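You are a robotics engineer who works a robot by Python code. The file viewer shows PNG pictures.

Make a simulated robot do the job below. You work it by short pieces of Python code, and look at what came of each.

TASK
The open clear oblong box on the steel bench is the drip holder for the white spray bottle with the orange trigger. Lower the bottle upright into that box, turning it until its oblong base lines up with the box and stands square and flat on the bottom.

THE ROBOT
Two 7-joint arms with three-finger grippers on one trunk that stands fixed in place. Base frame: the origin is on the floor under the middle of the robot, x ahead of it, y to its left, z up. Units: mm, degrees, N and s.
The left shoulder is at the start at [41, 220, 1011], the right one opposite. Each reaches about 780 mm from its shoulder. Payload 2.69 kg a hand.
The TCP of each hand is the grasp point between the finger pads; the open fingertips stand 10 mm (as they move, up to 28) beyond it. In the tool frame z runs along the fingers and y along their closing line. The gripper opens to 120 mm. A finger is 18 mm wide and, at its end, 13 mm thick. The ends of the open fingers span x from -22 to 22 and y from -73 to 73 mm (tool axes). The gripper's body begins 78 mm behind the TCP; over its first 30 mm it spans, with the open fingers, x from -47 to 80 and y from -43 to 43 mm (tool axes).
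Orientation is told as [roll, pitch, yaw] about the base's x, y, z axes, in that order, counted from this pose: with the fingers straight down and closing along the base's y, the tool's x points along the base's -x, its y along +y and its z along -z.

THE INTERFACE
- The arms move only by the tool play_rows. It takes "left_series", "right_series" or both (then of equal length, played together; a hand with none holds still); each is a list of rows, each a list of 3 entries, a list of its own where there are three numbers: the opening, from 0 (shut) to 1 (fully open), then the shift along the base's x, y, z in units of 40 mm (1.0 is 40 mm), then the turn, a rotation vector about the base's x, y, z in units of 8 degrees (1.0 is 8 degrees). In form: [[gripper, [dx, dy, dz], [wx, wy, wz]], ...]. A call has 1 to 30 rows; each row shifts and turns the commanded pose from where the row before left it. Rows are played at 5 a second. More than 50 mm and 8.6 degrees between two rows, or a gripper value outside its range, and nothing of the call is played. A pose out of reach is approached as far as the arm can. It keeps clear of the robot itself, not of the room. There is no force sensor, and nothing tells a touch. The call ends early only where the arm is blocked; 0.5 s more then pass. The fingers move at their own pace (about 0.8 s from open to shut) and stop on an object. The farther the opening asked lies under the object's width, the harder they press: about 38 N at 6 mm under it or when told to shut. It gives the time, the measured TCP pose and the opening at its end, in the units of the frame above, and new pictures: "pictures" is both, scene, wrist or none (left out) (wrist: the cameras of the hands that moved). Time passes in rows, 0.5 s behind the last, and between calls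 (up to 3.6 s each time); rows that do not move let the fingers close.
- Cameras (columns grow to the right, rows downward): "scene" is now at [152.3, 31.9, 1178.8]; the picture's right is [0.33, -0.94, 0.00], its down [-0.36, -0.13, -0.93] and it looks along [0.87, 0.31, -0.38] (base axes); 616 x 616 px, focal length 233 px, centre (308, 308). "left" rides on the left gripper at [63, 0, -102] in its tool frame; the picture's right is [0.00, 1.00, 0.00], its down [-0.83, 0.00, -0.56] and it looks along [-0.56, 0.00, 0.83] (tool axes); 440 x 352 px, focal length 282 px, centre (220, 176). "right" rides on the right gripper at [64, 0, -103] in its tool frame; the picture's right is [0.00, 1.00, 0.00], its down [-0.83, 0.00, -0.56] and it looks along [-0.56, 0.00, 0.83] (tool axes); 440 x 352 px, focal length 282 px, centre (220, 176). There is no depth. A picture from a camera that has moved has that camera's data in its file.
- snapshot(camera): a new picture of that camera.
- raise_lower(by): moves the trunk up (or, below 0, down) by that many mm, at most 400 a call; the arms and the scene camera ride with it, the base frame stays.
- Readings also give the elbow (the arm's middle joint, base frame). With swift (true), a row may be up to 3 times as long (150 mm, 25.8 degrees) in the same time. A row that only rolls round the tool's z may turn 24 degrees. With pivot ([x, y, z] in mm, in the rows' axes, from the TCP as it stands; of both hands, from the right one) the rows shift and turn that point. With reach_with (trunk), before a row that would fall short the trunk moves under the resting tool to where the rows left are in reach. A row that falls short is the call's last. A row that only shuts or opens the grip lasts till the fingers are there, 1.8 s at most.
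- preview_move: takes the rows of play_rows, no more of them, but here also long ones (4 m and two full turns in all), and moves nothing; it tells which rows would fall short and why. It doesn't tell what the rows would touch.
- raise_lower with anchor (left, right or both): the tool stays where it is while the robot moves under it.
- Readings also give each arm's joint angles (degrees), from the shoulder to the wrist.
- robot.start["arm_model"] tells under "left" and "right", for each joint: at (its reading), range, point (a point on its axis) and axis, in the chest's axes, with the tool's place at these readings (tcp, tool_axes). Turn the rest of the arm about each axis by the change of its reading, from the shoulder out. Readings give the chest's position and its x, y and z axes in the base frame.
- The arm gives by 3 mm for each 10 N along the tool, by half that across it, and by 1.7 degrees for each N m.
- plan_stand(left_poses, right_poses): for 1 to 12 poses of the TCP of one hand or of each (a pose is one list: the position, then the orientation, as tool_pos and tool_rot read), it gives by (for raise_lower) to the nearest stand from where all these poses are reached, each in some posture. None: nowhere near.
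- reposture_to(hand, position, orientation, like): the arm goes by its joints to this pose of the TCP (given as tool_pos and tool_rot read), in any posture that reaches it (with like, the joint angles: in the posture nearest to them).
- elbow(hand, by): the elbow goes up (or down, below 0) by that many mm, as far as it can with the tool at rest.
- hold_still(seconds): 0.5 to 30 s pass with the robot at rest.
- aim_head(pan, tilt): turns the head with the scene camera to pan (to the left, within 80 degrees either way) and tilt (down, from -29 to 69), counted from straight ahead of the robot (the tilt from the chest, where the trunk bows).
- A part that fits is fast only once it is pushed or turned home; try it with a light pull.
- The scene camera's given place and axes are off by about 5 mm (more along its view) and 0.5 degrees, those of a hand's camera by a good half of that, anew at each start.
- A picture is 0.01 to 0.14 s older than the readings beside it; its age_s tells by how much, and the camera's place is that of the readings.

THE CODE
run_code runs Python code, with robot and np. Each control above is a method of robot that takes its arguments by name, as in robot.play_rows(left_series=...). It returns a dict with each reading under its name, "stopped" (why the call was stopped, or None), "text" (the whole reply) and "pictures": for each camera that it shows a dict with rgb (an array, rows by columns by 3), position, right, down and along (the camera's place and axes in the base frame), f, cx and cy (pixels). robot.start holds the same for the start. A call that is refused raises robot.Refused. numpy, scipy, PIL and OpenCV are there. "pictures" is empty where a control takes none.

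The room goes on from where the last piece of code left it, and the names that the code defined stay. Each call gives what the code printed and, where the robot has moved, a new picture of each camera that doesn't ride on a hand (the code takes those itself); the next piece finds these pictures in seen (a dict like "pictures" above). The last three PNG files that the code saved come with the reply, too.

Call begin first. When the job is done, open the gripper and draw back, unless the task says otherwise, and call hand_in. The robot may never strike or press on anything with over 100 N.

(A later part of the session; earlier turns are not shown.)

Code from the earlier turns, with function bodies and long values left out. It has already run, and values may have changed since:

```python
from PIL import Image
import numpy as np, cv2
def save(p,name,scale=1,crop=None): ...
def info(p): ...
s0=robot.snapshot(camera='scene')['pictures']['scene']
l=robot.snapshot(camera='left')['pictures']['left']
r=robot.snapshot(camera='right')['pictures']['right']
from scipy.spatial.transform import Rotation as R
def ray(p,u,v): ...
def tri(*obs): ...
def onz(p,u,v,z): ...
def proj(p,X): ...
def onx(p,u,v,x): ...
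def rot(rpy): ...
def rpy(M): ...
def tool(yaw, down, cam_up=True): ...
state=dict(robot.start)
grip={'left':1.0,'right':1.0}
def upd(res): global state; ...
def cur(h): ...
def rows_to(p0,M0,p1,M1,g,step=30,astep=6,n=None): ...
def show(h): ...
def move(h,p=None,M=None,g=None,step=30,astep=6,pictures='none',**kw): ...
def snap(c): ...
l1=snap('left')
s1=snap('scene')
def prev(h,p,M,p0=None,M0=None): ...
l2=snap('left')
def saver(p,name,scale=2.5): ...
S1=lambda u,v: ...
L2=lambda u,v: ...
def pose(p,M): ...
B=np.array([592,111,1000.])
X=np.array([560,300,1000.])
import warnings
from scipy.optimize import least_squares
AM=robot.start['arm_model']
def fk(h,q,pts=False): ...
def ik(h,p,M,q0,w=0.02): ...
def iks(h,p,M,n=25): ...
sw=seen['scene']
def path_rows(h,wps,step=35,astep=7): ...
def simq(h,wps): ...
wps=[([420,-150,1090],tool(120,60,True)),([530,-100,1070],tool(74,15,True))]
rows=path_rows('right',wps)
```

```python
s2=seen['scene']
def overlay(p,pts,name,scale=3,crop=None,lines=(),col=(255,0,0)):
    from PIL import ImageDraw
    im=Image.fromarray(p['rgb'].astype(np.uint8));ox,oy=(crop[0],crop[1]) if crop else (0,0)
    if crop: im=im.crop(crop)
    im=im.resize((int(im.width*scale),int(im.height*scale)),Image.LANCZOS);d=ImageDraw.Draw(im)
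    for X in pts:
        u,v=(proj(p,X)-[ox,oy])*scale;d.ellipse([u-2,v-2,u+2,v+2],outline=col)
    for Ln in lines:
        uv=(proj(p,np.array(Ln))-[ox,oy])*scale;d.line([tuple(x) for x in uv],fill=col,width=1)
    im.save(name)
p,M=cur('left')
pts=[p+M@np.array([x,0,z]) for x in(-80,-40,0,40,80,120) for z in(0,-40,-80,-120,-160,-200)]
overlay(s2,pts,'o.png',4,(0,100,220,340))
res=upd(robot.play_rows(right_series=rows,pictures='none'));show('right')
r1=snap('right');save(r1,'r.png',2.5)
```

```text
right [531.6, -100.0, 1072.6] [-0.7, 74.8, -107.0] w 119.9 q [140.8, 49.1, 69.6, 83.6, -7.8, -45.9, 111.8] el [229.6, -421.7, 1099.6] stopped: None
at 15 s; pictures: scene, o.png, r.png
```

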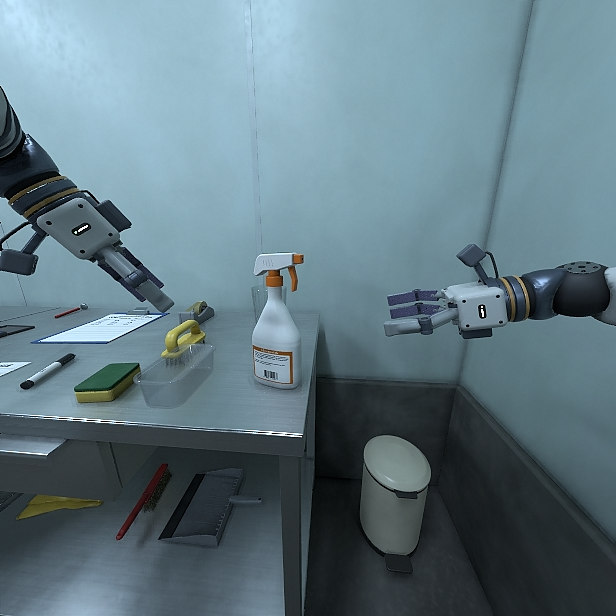

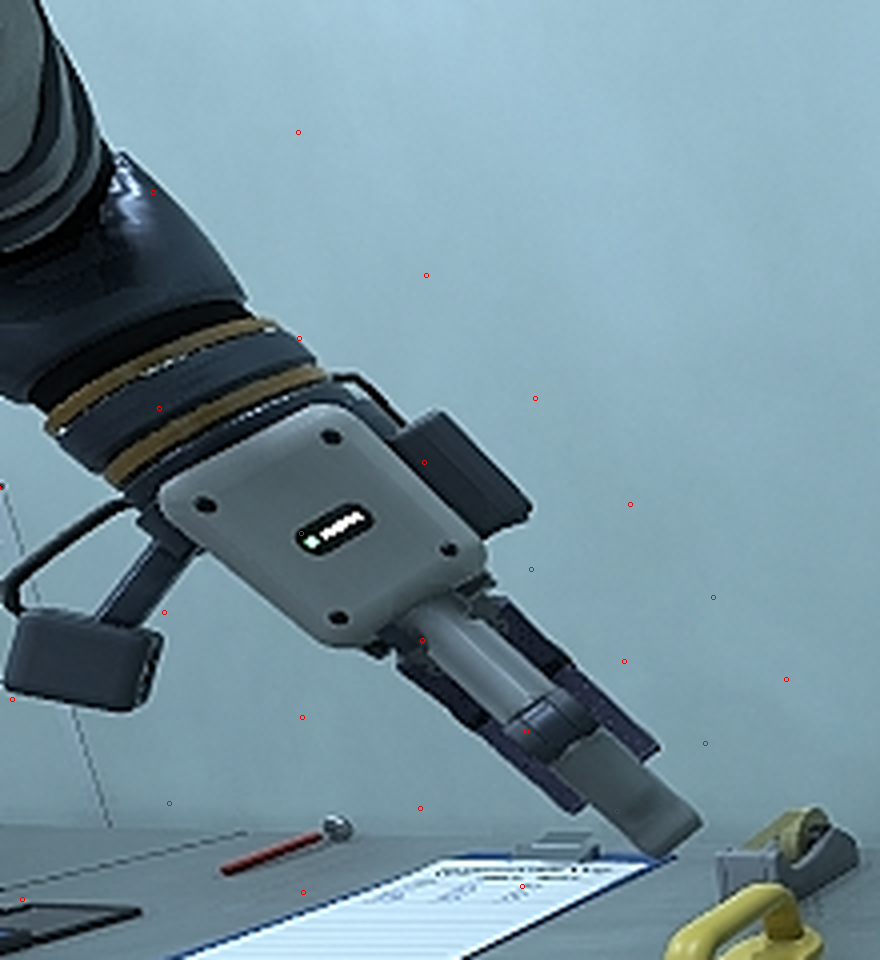

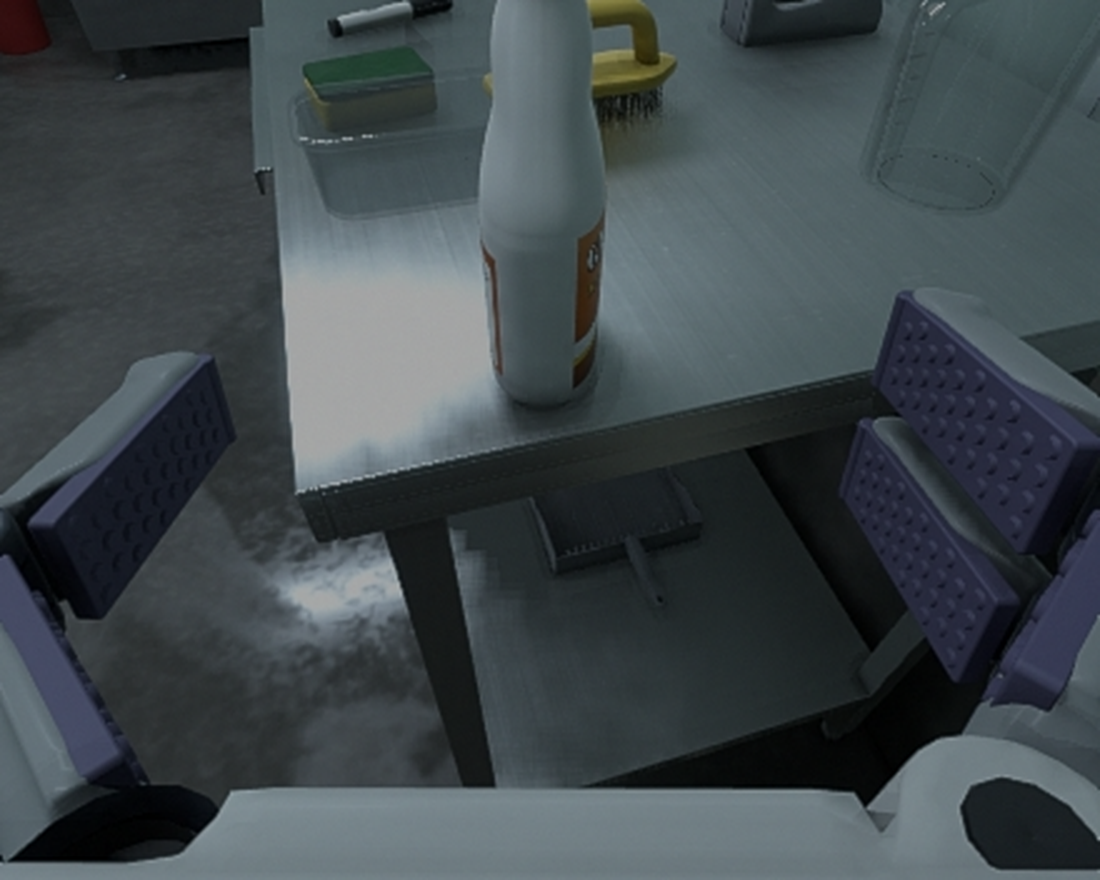

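```python
def snapT(c):
    p=snap(c);p['T']=cur(c) if c!='scene' else None;p['cam']=c;return p
r1['T']=cur('right');r1['cam']='right'
move('right',[480,10,1070],tool(45,10,True))
r2=snapT('right');save(r2,'r2.png',2.5)
move('right',[553,-15,1060],tool(72,8,True))
r3=snapT('right');save(r3,'r3.png',2.5)
l3=snapT('left')
```

```text
right [483.0, 7.0, 1065.8] [0.1, 80.1, -134.8] w 119.9 q [167.4, 32.1, 45.4, 124.3, -3.7, 25.0, 136.9] el [202.6, -358.3, 1214.9] stopped: None
right [550.0, -14.2, 1063.0] [0.8, 81.8, -106.8] w 119.9 q [123.0, 40.9, 88.6, 85.0, -19.8, -31.6, 117.4] el [274.6, -389.0, 1058.1] stopped: None
at 18 s; pictures: scene, r2.png, r3.png
```

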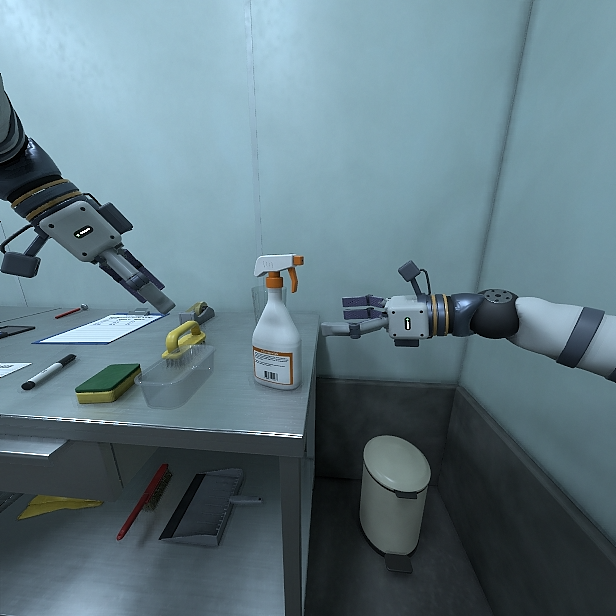

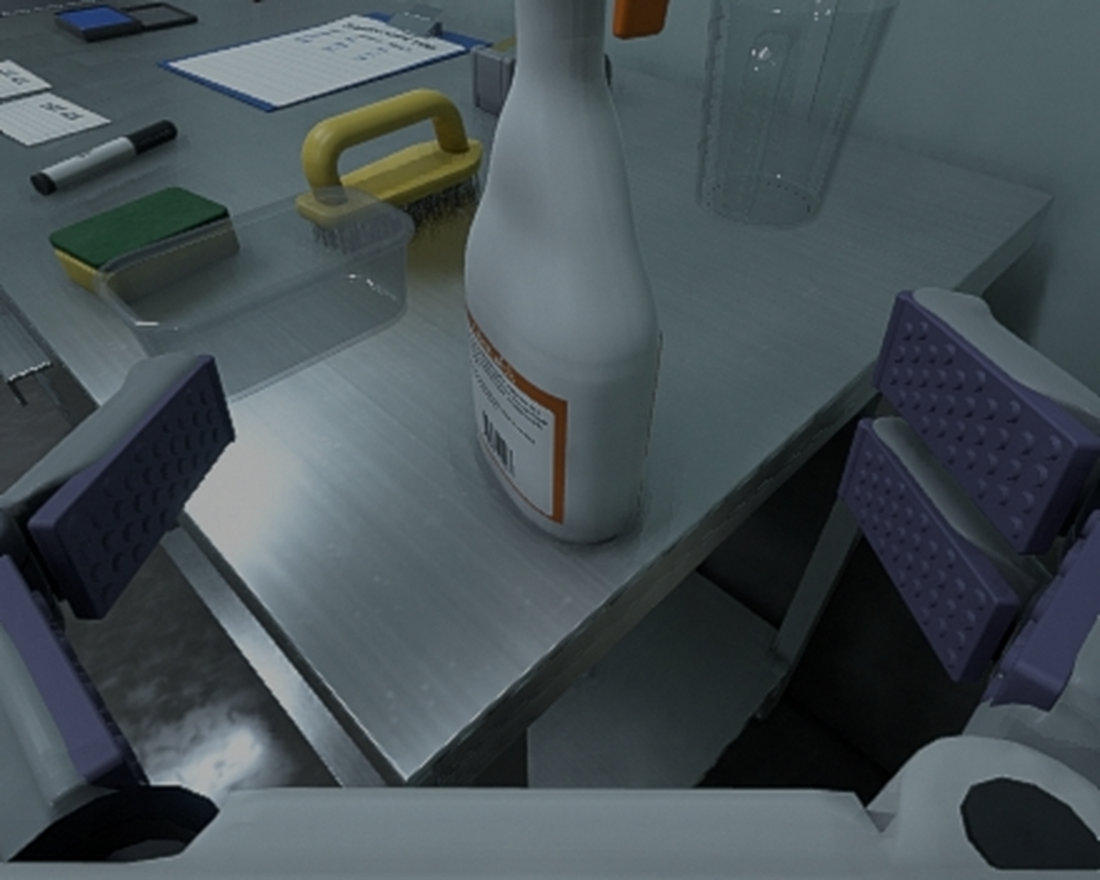

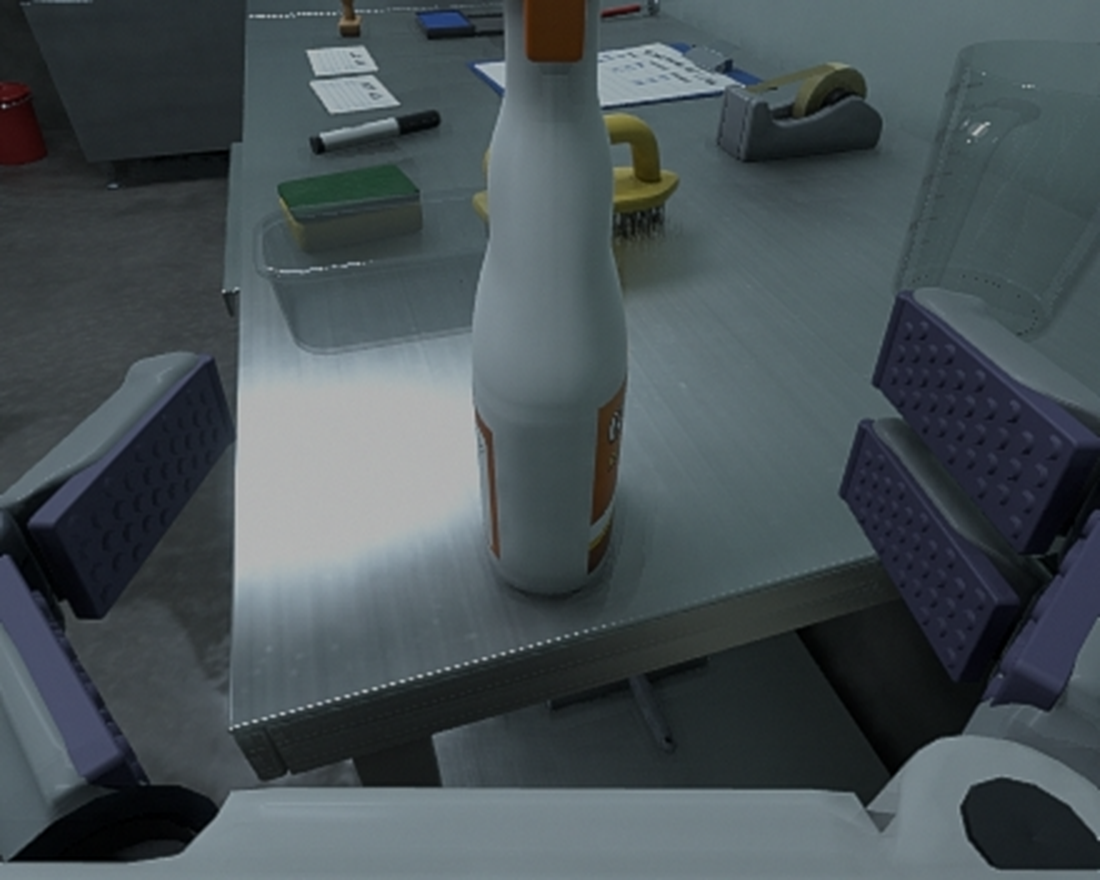

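```python
for p_,c in[(s0,'scene'),(s1,'scene'),(s2,'scene'),(l,'left'),(l1,'left'),(l2,'left'),(r,'right')]: p_['cam']=c
k=lambda p,u,v,s=2.5:(p,u/s,v/s)
F={
'corner':[(s0,190+695/4,190+835/4),k(l,10,285,2),k(r,488,343,2),k(l2,165,130),k(r1,297,495),k(r2,407,779),k(r3,231,731)],
'labT-':[k(r2,567,402),k(r3,493,432),k(r1,494,260),k(r,527,527,2),(s1,300+374/6,255+689/6),(s0,190+675/4,190+515/4)],
'labB-':[k(r2,561,524),k(r3,500,558),k(r1,502,374),k(r,521,461,2),(s1,300+363/6,255+888/6),(s0,190+668/4,190+641/4)],
'labT+':[(l2,125+452/5,50+351/5),k(l1,194,601),k(l,181,510,2)],
'labB+':[(l2,125+452/5,50+107/5),k(l1,253,492),k(l,212,444,2)],
'barcode':[k(l2,450,221),(s0,190+578/4,190+596/4),k(r,575,479,2),k(r2,498,444),(s1,300+231/6,255+815/6)],
'trig':[S1(713,634),L2(396,579),k(r2,640,36),k(r3,555,61)],
'collar':[S1(633,590),L2(470,607)],
'nozzle':[S1(742,505),L2(357,715)],
'tail':[S1(560,561),L2(541,628)],
'marker':[k(r1,334,28),k(r2,42,183),k(r3,317,145),(s0,289/2,645/2)],
'spongeA':[k(r1,304,68),k(r2,50,238),k(r3,278,186),k(l,620,345,2),(s0,353/2,658/2)],
'spongeB':[k(r1,408,47),k(r2,180,186),k(r3,399,165),k(l,621,443,2),(s0,404/2,626/2)],
'spongeC':[k(r1,433,72),k(r2,231,213),k(r3,420,192),k(l,538,453,2),k(l1,808,508),(s0,442/2,630/2)],
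}
cams=['scene','left','right']
def corr(p,c):
    Rc=np.column_stack([p['right'],p['down'],p['along']]).astype(float)
    q=dict(p);q['position']=np.array(p['position'])+Rc@c[:3]
    R2=Rc@R.from_rotvec(c[3:6],degrees=True).as_matrix();q['right'],q['down'],q['along']=R2.T;return q
def bundle(F):
    names=list(F);X0=np.array([tri(*F[n])[0] for n in names])
    def f(x):
        C=dict(zip(cams,x[:18].reshape(3,6)));X=x[18:].reshape(-1,3);e=[]
        for n,Xi in zip(names,X):
            for p,u,v in F[n]: e+=list((proj(corr(p,C[p['cam']]),Xi)-[u,v])/0.7)
        e+=list(C['scene']/[4,4,7,.5,.5,.5])+list(C['left']/[2.5,2.5,4,.3,.3,.3])+list(C['right']/[2.5,2.5,4,.3,.3,.3])
        return np.array(e)
    s=least_squares(f,np.r_[np.zeros(18),X0.ravel()],loss='soft_l1')
    C=dict(zip(cams,s.x[:18].reshape(3,6)));X=dict(zip(names,s.x[18:].reshape(-1,3)))
    for c in cams: print(c,C[c].round(2))
    for n in names: print(n,X[n].round(1),[round(float(np.linalg.norm(proj(corr(p,C[p['cam']]),X[n])-[u,v])),1) for p,u,v in F[n]])
    return C,X
CAL,XF=bundle(F)
```

```text
scene [ 2.61  4.95 -2.95 -0.35 -0.23 -0.02]
left [-0.71  0.2  -7.52 -0.    0.04  0.37]
right [ 1.02  0.68 -2.78  0.33  0.13 -0.13]
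corner [451.5  41.4 897.9] [0.3, 1.8, 0.2, 1.3, 0.7, 0.7, 0.5]
labT- [558.6  71.6 986.6] [0.6, 0.4, 0.2, 1.2, 0.5, 0.2]
labB- [558.8  73.  917.6] [0.5, 0.5, 0.6, 0.5, 0.3, 1.6]
labT+ [583.  159.8 987.9] [0.4, 0.3, 0.4]
labB+ [584.8 157.9 918.2] [0.2, 0.5, 0.7]
barcode [563.4 117.2 931.5] [0.2, 0.3, 0.6, 0.5, 0.2]
trig [ 578.2   68.7 1099.9] [0.6, 0.2, 0.6, 0.4]
collar [ 590.6  109.3 1115.7] [0.1, 0.1]
nozzle [ 569.5   59.8 1158.8] [0.3, 0.2]
tail [ 596.6  147.1 1127.2] [0.0, 0.0]
marker [518.9 609.9 909.3] [0.4, 0.5, 0.2, 0.1]
spongeA [486.6 460.9 930.6] [0.8, 0.4, 0.7, 0.6, 0.7]
spongeB [578.4 477.1 930.9] [1.6, 0.3, 0.6, 0.6, 1.2]
spongeC [585.7 414.  932. ] [0.6, 1.0, 0.5, 0.1, 0.3, 1.7]
at 18 s; pictures: none, as the robot has not moved
```

```python
cc=lambda p:corr(p,CAL[p['cam']])
def ring(c,yaw,a,b,z,n=2.8,N=60):
    t=np.linspace(0,2*np.pi,N);x=a*np.sign(np.cos(t))*abs(np.cos(t))**(2/n);y=b*np.sign(np.sin(t))*abs(np.sin(t))**(2/n)
    cs,sn=np.cos(np.radians(yaw)),np.sin(np.radians(yaw))
    return np.c_[c[0]+cs*x-sn*y,c[1]+sn*x+cs*y,np.full(N,z)]
def rrect(c,yaw,a,b,rad,z):
    P=[]
    for i,(sx,sy) in enumerate([(1,1),(-1,1),(-1,-1),(1,-1)]):
        for t in np.linspace(0,np.pi/2,8)+i*np.pi/2: P.append([sx*(a-rad)+rad*np.cos(t),sy*(b-rad)+rad*np.sin(t)])
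    P=np.array(P+P[:1]);cs,sn=np.cos(np.radians(yaw)),np.sin(np.radians(yaw))
    return np.c_[c[0]+cs*P[:,0]-sn*P[:,1],c[1]+sn*P[:,0]+cs*P[:,1],np.full(len(P),z)]
Bc=[590.8,109.5];By=73.7
Ls=[ring(Bc,By,56,28.5,z) for z in(901,1002)]+[ring(Bc,By,14,14,1090,2)]
overlay(cc(r2),[],'a.png',3.5,(150,0,300,240),Ls)
overlay(cc(r3),[],'b.png',3.5,(150,0,300,250),Ls)
overlay(cc(l2),[],'c.png',3.5,(120,50,270,300),Ls)
ims=[Image.open(n) for n in('a.png','b.png','c.png')]
W=Image.new('RGB',(sum(i.width for i in ims),max(i.height for i in ims)));x=0
for i in ims: W.paste(i,(x,0));x+=i.width
W.save('w.png')
Lb=[rrect([561,299],0,81,42,24,955),rrect([561,299],0,70,33,18,899)]
overlay(cc(l1),[],'d.png',5,(150,90,300,270),Lb)
overlay(cc(r2),[],'e.png',6,(20,55,190,175),Lb)
```

```text
at 18 s; pictures: w.png, d.png, e.png
```

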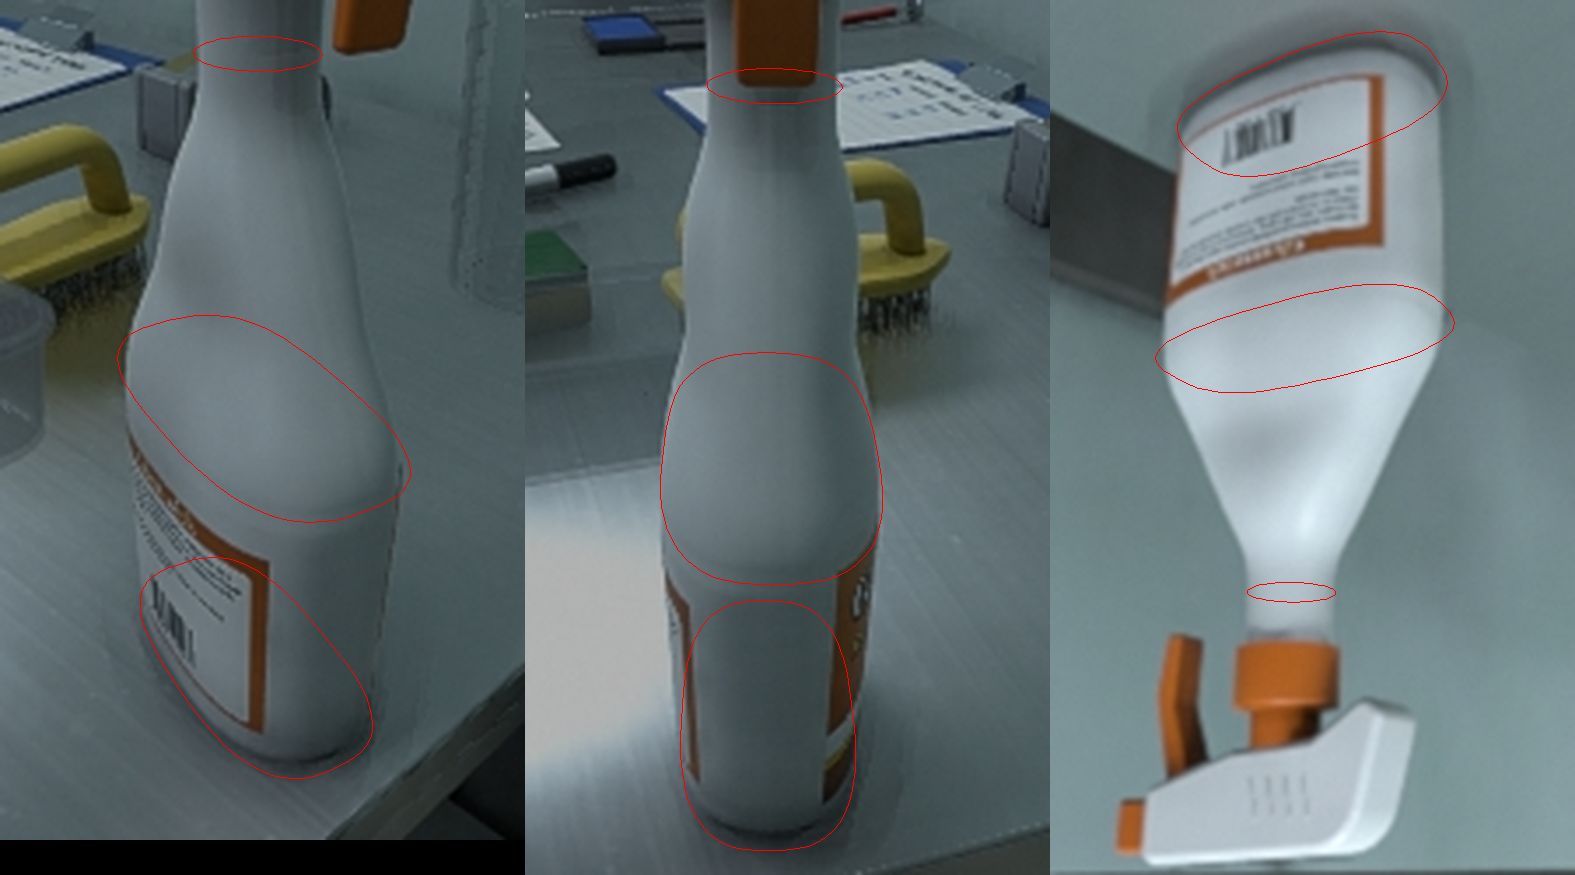

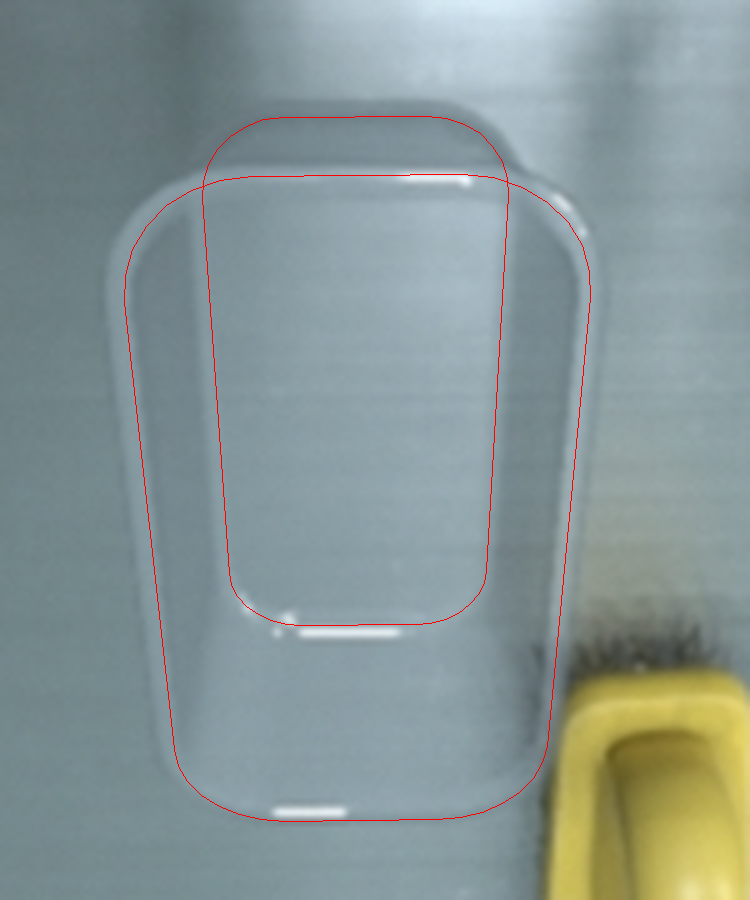

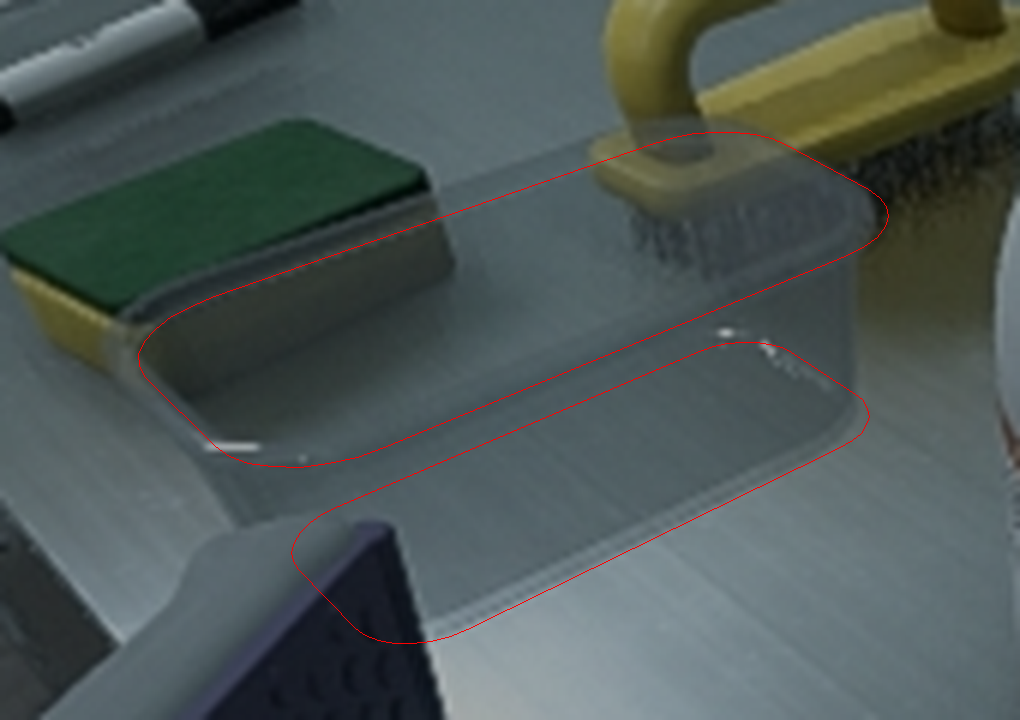

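```python
cmd={'right':cur('right'),'left':cur('left')}
def go(h,p=None,M=None,g=None,step=30,astep=6,settle=1,fix=False,**kw):
    p0,M0=cmd[h]
    if g is not None: grip[h]=g
    p=p0 if p is None else np.array(p,float);M=M0 if M is None else M
    rows=rows_to(p0,M0,p,M,grip[h],step,astep)+[[grip[h],[0,0,0],[0,0,0]]]*settle
    for i in range(0,len(rows),30):
        res=upd(robot.play_rows(**{h+'_series':rows[i:i+30]},pictures='none',**kw))
        if res['stopped']: break
    a,b=cur(h)
    cmd[h]=(p,M) if not res['stopped'] else (a,b)
    show(h);print('   err',(a-p).round(1),R.from_matrix(b@M.T).as_rotvec(degrees=True).round(1))
    return res
def hd(y): return np.array([np.cos(np.radians(y)),np.sin(np.radians(y)),0])
Mg=tool(By,10,True);G=np.array([Bc[0],Bc[1],975.])-5*hd(By)
go('right',G-110*hd(By),Mg,step=20)
```

```text
right [559.2, -1.5, 974.2] [-0.4, 80.2, -106.8] w 119.9 q [112.2, 38.2, 89.0, 83.0, -18.3, -30.2, 106.3] el [286.6, -376.4, 1014.3] stopped: None
   err [ 0.7 -0.6 -0.8] [ 0.2  0.  -0.1]
at 19 s; pictures: scene
```

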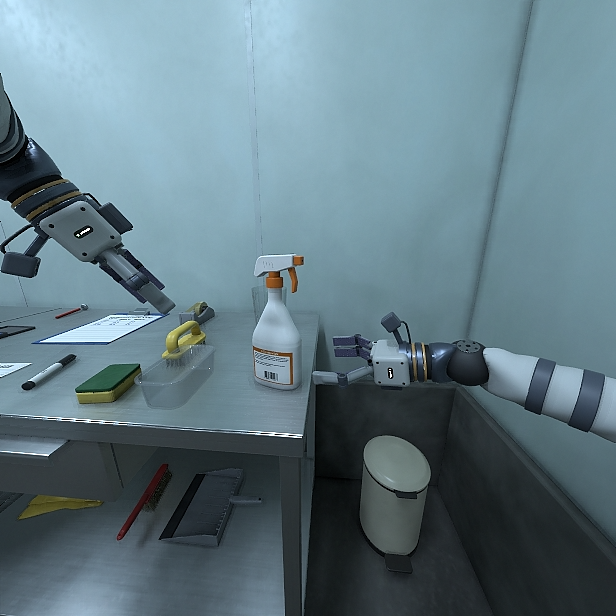

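```python
r4=snapT('right')
go('right',G-20*hd(By),step=15)
r5=snapT('right');l4=snapT('left');s3=snapT('scene')
Ls=[ring(Bc,By,53,27.5,z) for z in(901,1002)]
overlay(cc(r4),[],'a.png',2,None,Ls);overlay(cc(r5),[],'b.png',2,None,Ls)
save(s3,'s.png',5,(230,230,420,420))
```

```text
right [583.6, 84.2, 974.8] [-0.5, 80.1, -107.0] w 119.9 q [112.8, 22.2, 88.3, 70.4, -19.1, -26.9, 108.2] el [322.2, -301.2, 1017.7] stopped: None
   err [-0.2 -1.3 -0.2] [ 0.1  0.1 -0.2]
at 21 s; pictures: scene, a.png, b.png, s.png
```

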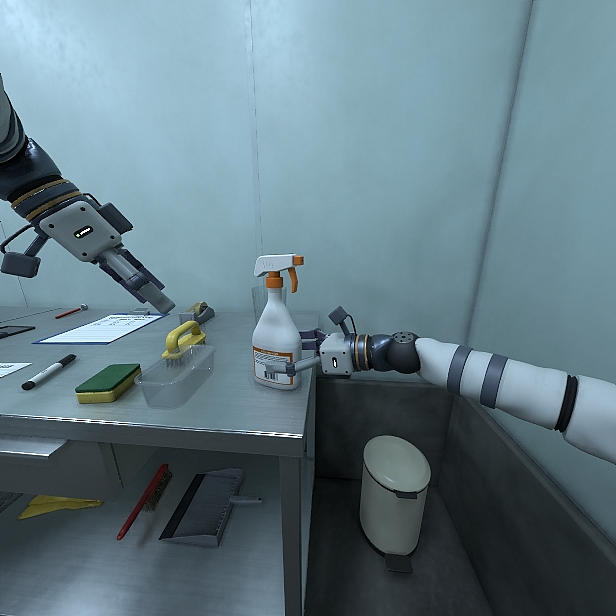

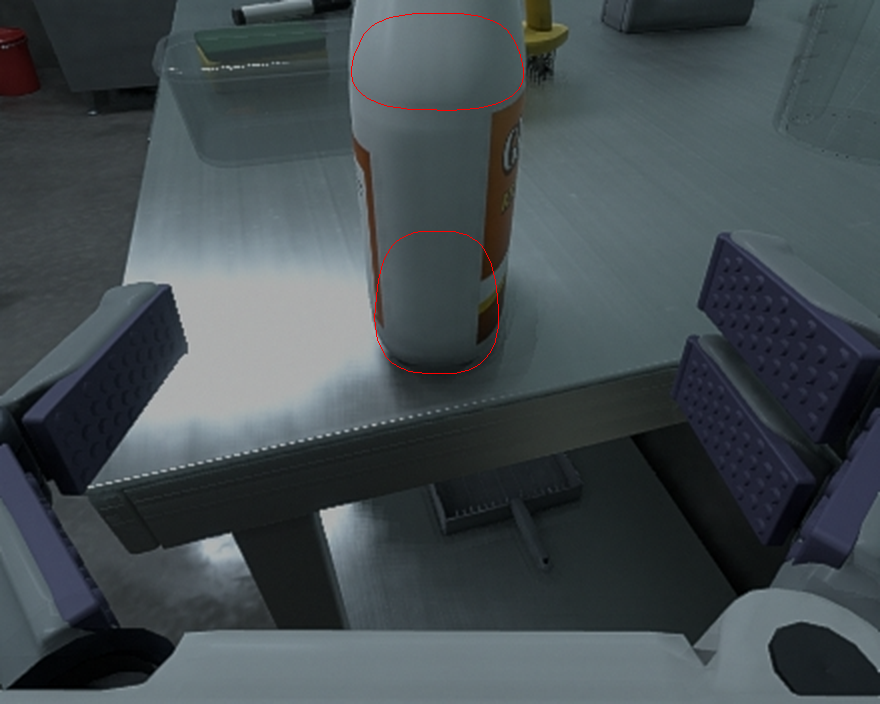

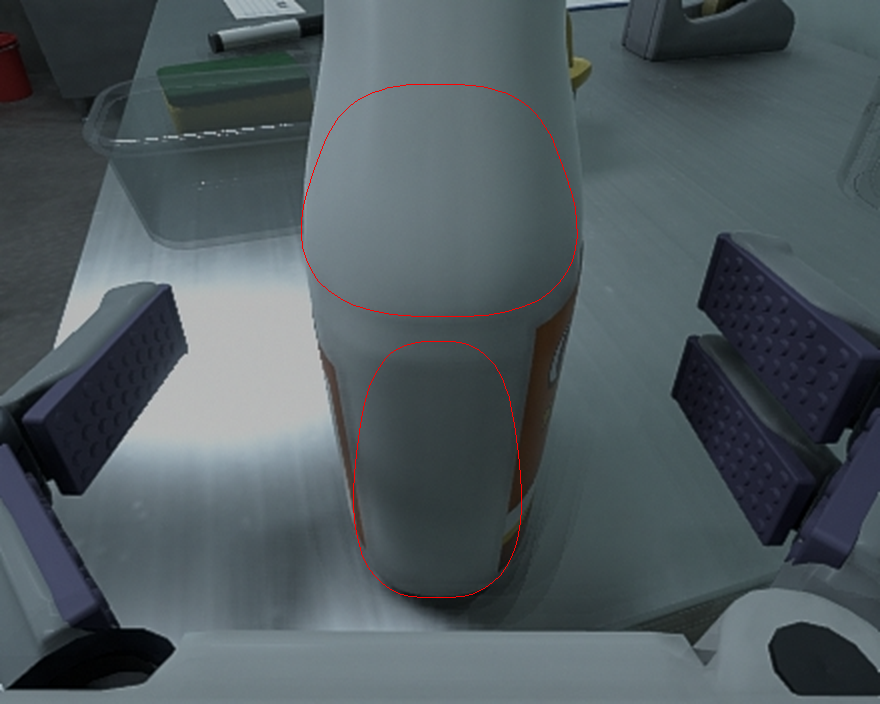

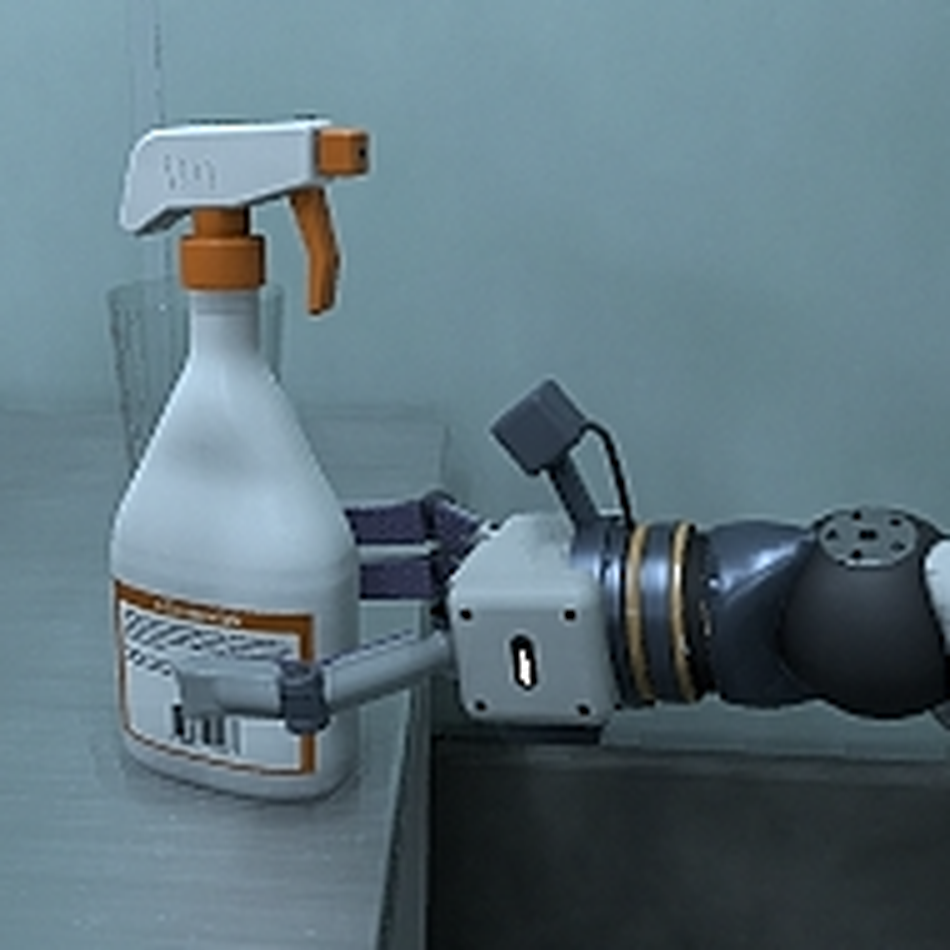

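```python
def setgrip(h,seq):
    res=upd(robot.play_rows(**{h+'_series':[[g,[0,0,0],[0,0,0]] for g in seq]},pictures='none'));grip[h]=seq[-1];show(h)
go('right',G+0.4*np.array([np.sin(np.radians(By)),-np.cos(np.radians(By)),0]),step=10)
setgrip('right',[0.8,0.65,0.65])
r6=snapT('right')
setgrip('right',[0.58,0.53,0.48,0.44,0.38,0.3,0.3])
r7=snapT('right');s4=snapT('scene');l5=snapT('left')
save(r7,'b.png',2);save(s4,'s.png',5,(230,230,420,420));save(l5,'l.png',2)
```

```text
right [590.2, 105.6, 974.2] [-0.5, 80.2, -106.8] w 119.9 q [112.6, 17.7, 88.3, 65.3, -18.6, -27.5, 107.6] el [326.5, -282.4, 1017.9] stopped: None
   err [ 0.4  1.  -0.8] [ 0.2  0.  -0. ]
right [590.1, 105.1, 974.2] [-0.4, 80.2, -106.8] w 77.6 q [112.6, 17.8, 88.3, 65.4, -18.5, -27.5, 107.6] el [327.1, -282.2, 1018.0] stopped: None
right [589.9, 105.2, 974.2] [-0.3, 80.2, -106.8] w 55.8 q [112.7, 17.9, 88.1, 65.8, -18.5, -26.9, 107.7] el [324.8, -283.7, 1013.9] stopped: None
at 26 s; pictures: scene, b.png, s.png, l.png
```

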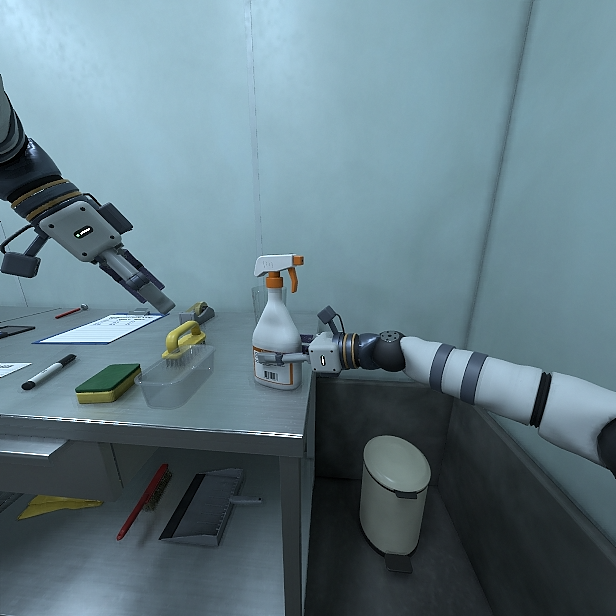

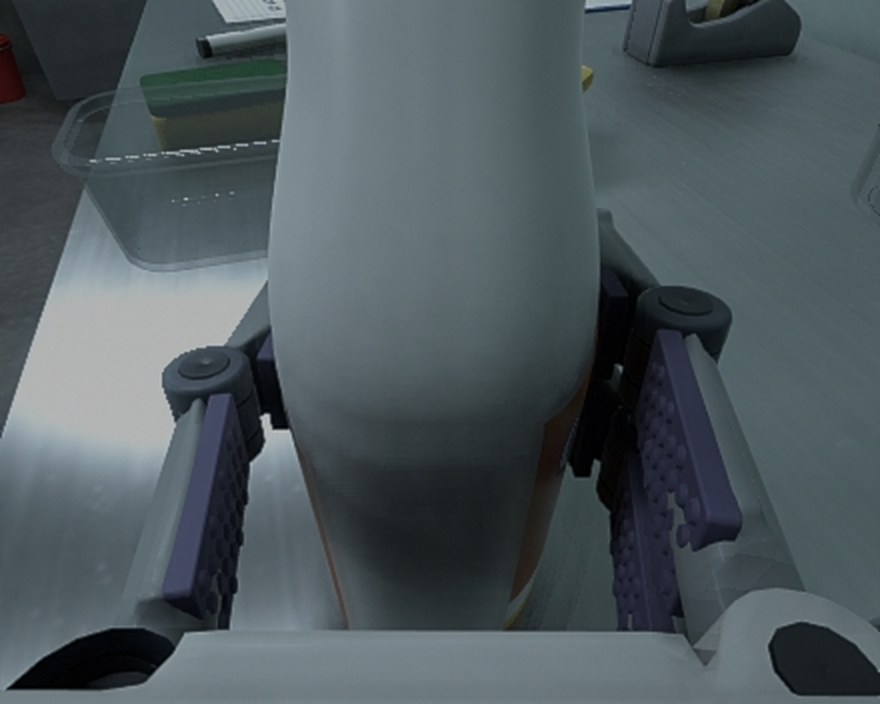

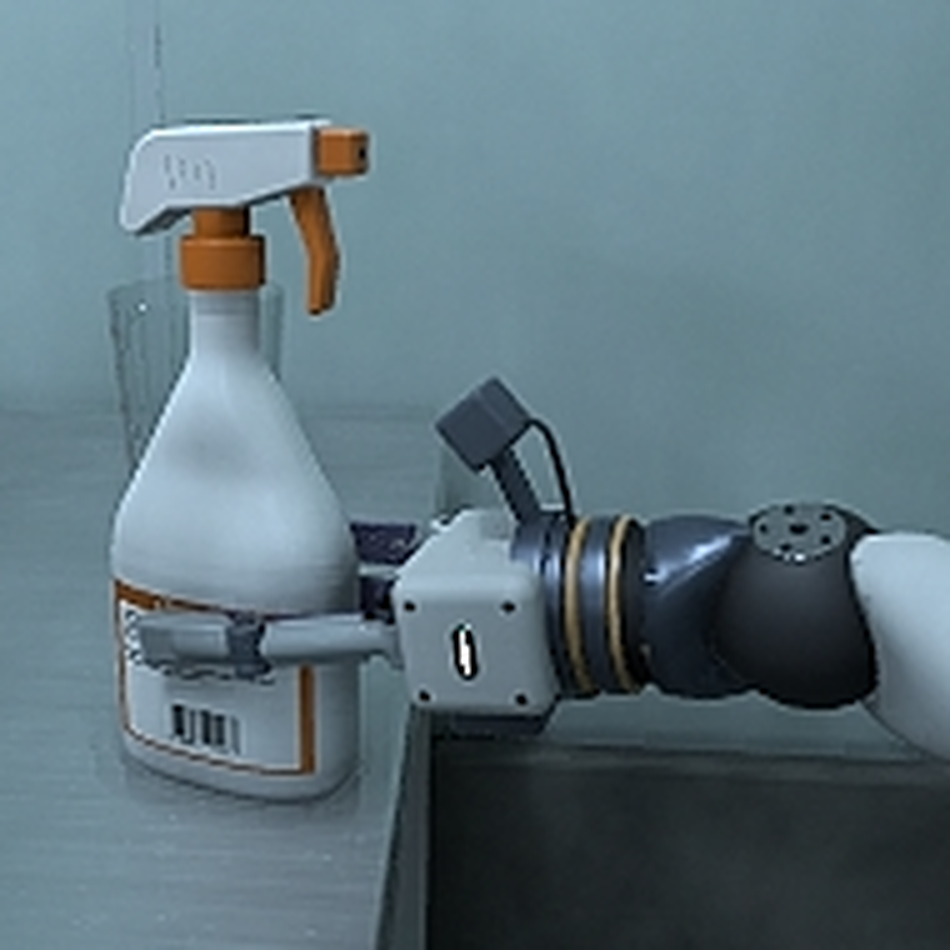

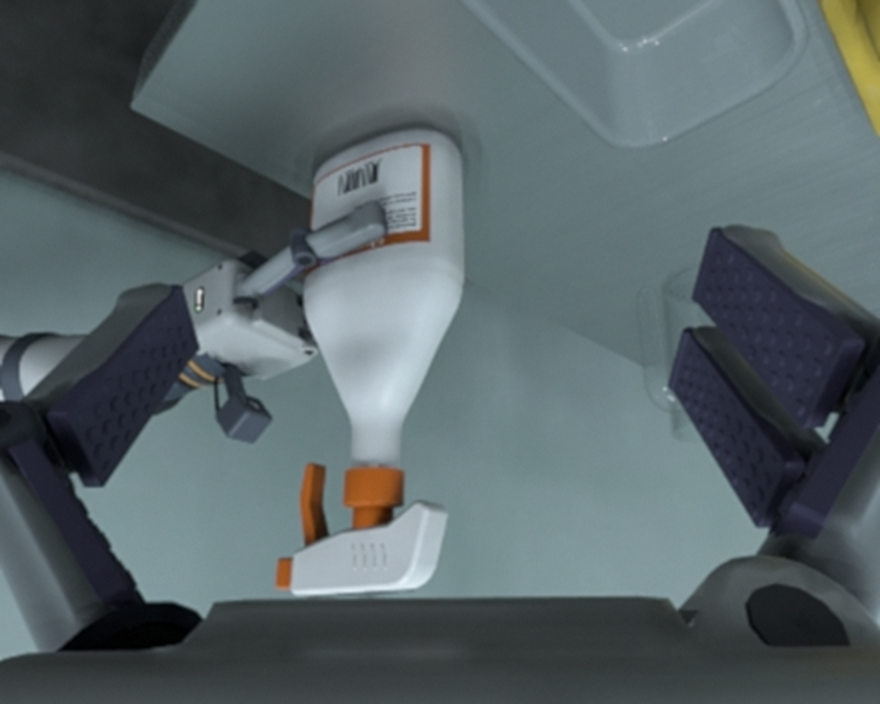

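```python
Gc=cmd['right'][0].copy()
go('right',Gc+[0,0,25],step=7)
r8=snapT('right');s5=snapT('scene');l6=snapT('left')
save(r8,'b.png',2);save(s5,'s.png',5,(230,210,420,400));save(l6,'l.png',2)
Y2=8
G2=np.array([588,118,975.])-5*hd(Y2)
rows=rows_to(*cmd['right'],G2+[0,0,25],tool(Y2,10,True),grip['right'],20,4)
print(len(rows),robot.preview_move(right_series=rows)['text']);simq('right',[(G2+[0,0,25],tool(Y2,10,True))])
```

```text
right [591.0, 104.7, 999.2] [-0.5, 80.0, -107.2] w 55.8 q [116.4, 17.7, 86.8, 65.3, -17.6, -27.8, 110.3] el [324.9, -281.0, 1030.9] stopped: None
   err [ 1.2  0.1 -0.8] [ 0.   0.1 -0.4]
17 every row is in reach
[143. -10.  60.  85.  38.  66. 116.] 0.0 el [ 289. -147. 1147.]
at 27 s; pictures: scene, b.png, s.png, l.png
```

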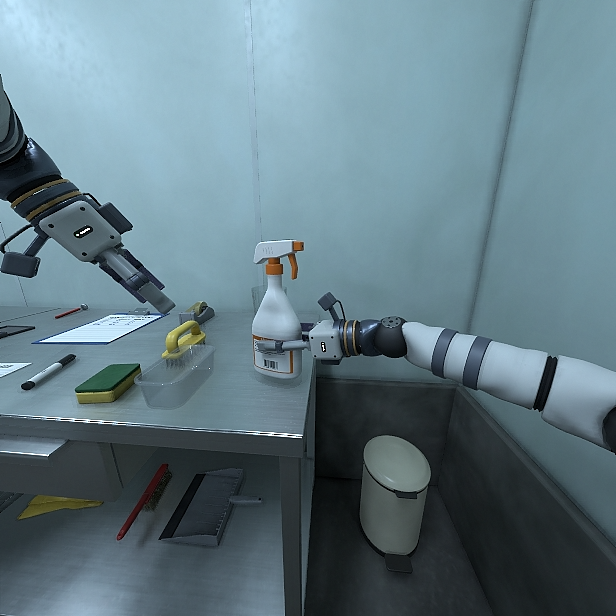

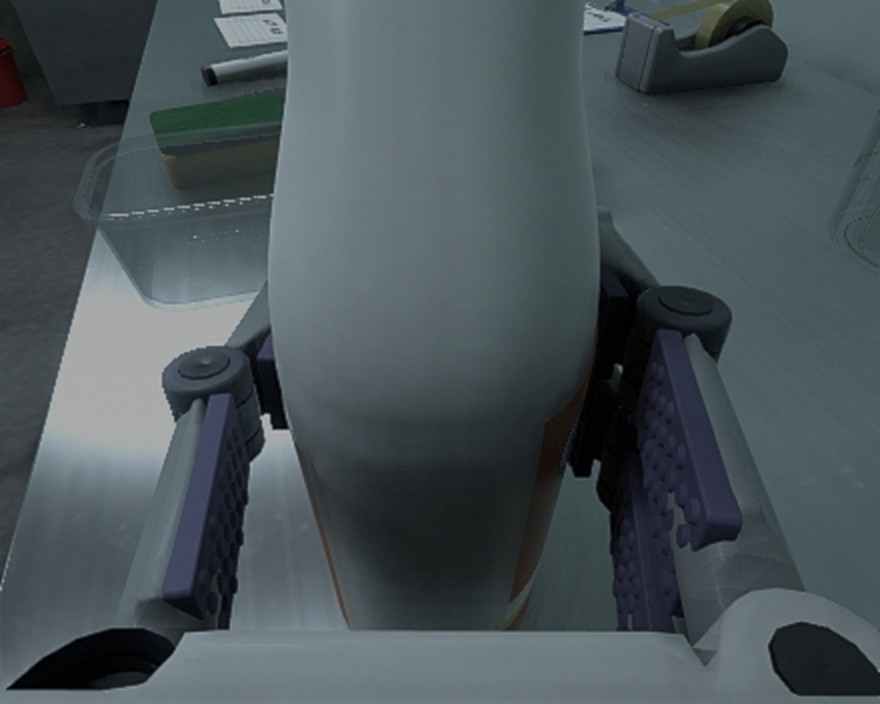

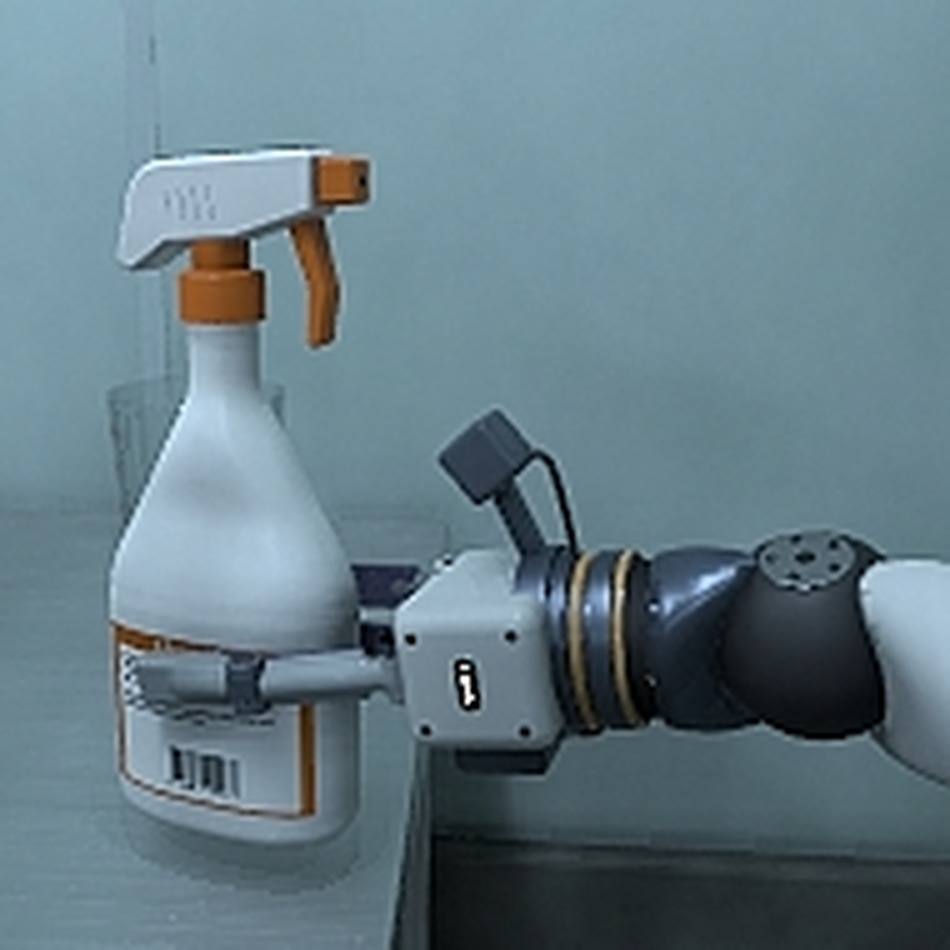

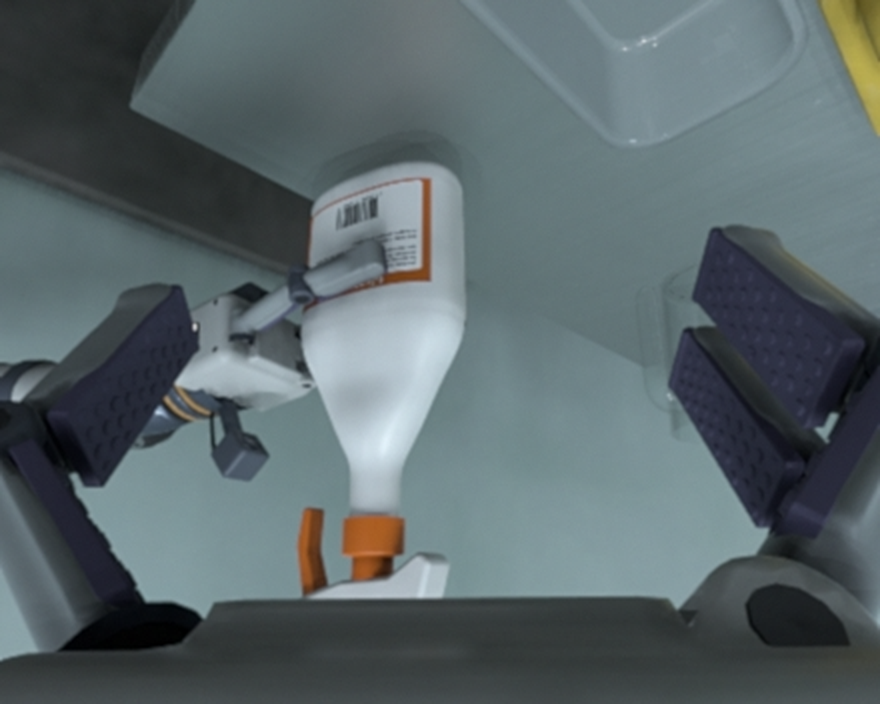

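```python
go('right',G2+[0,0,25],tool(Y2,10,True),step=20,astep=3,settle=2)
r9=snapT('right');s6=snapT('scene');l7=snapT('left')
save(r9,'b.png',2);save(l7,'l.png',2)
```

```text
right [583.3, 118.2, 997.5] [0.2, 80.0, -171.7] w 55.8 q [147.9, -12.6, 54.7, 85.3, 41.6, 62.9, 120.5] el [277.9, -131.2, 1157.1] stopped: None
   err [ 0.3  0.9 -2.5] [-0.  -0.   0.1]
at 32 s; pictures: scene, b.png, l.png
```

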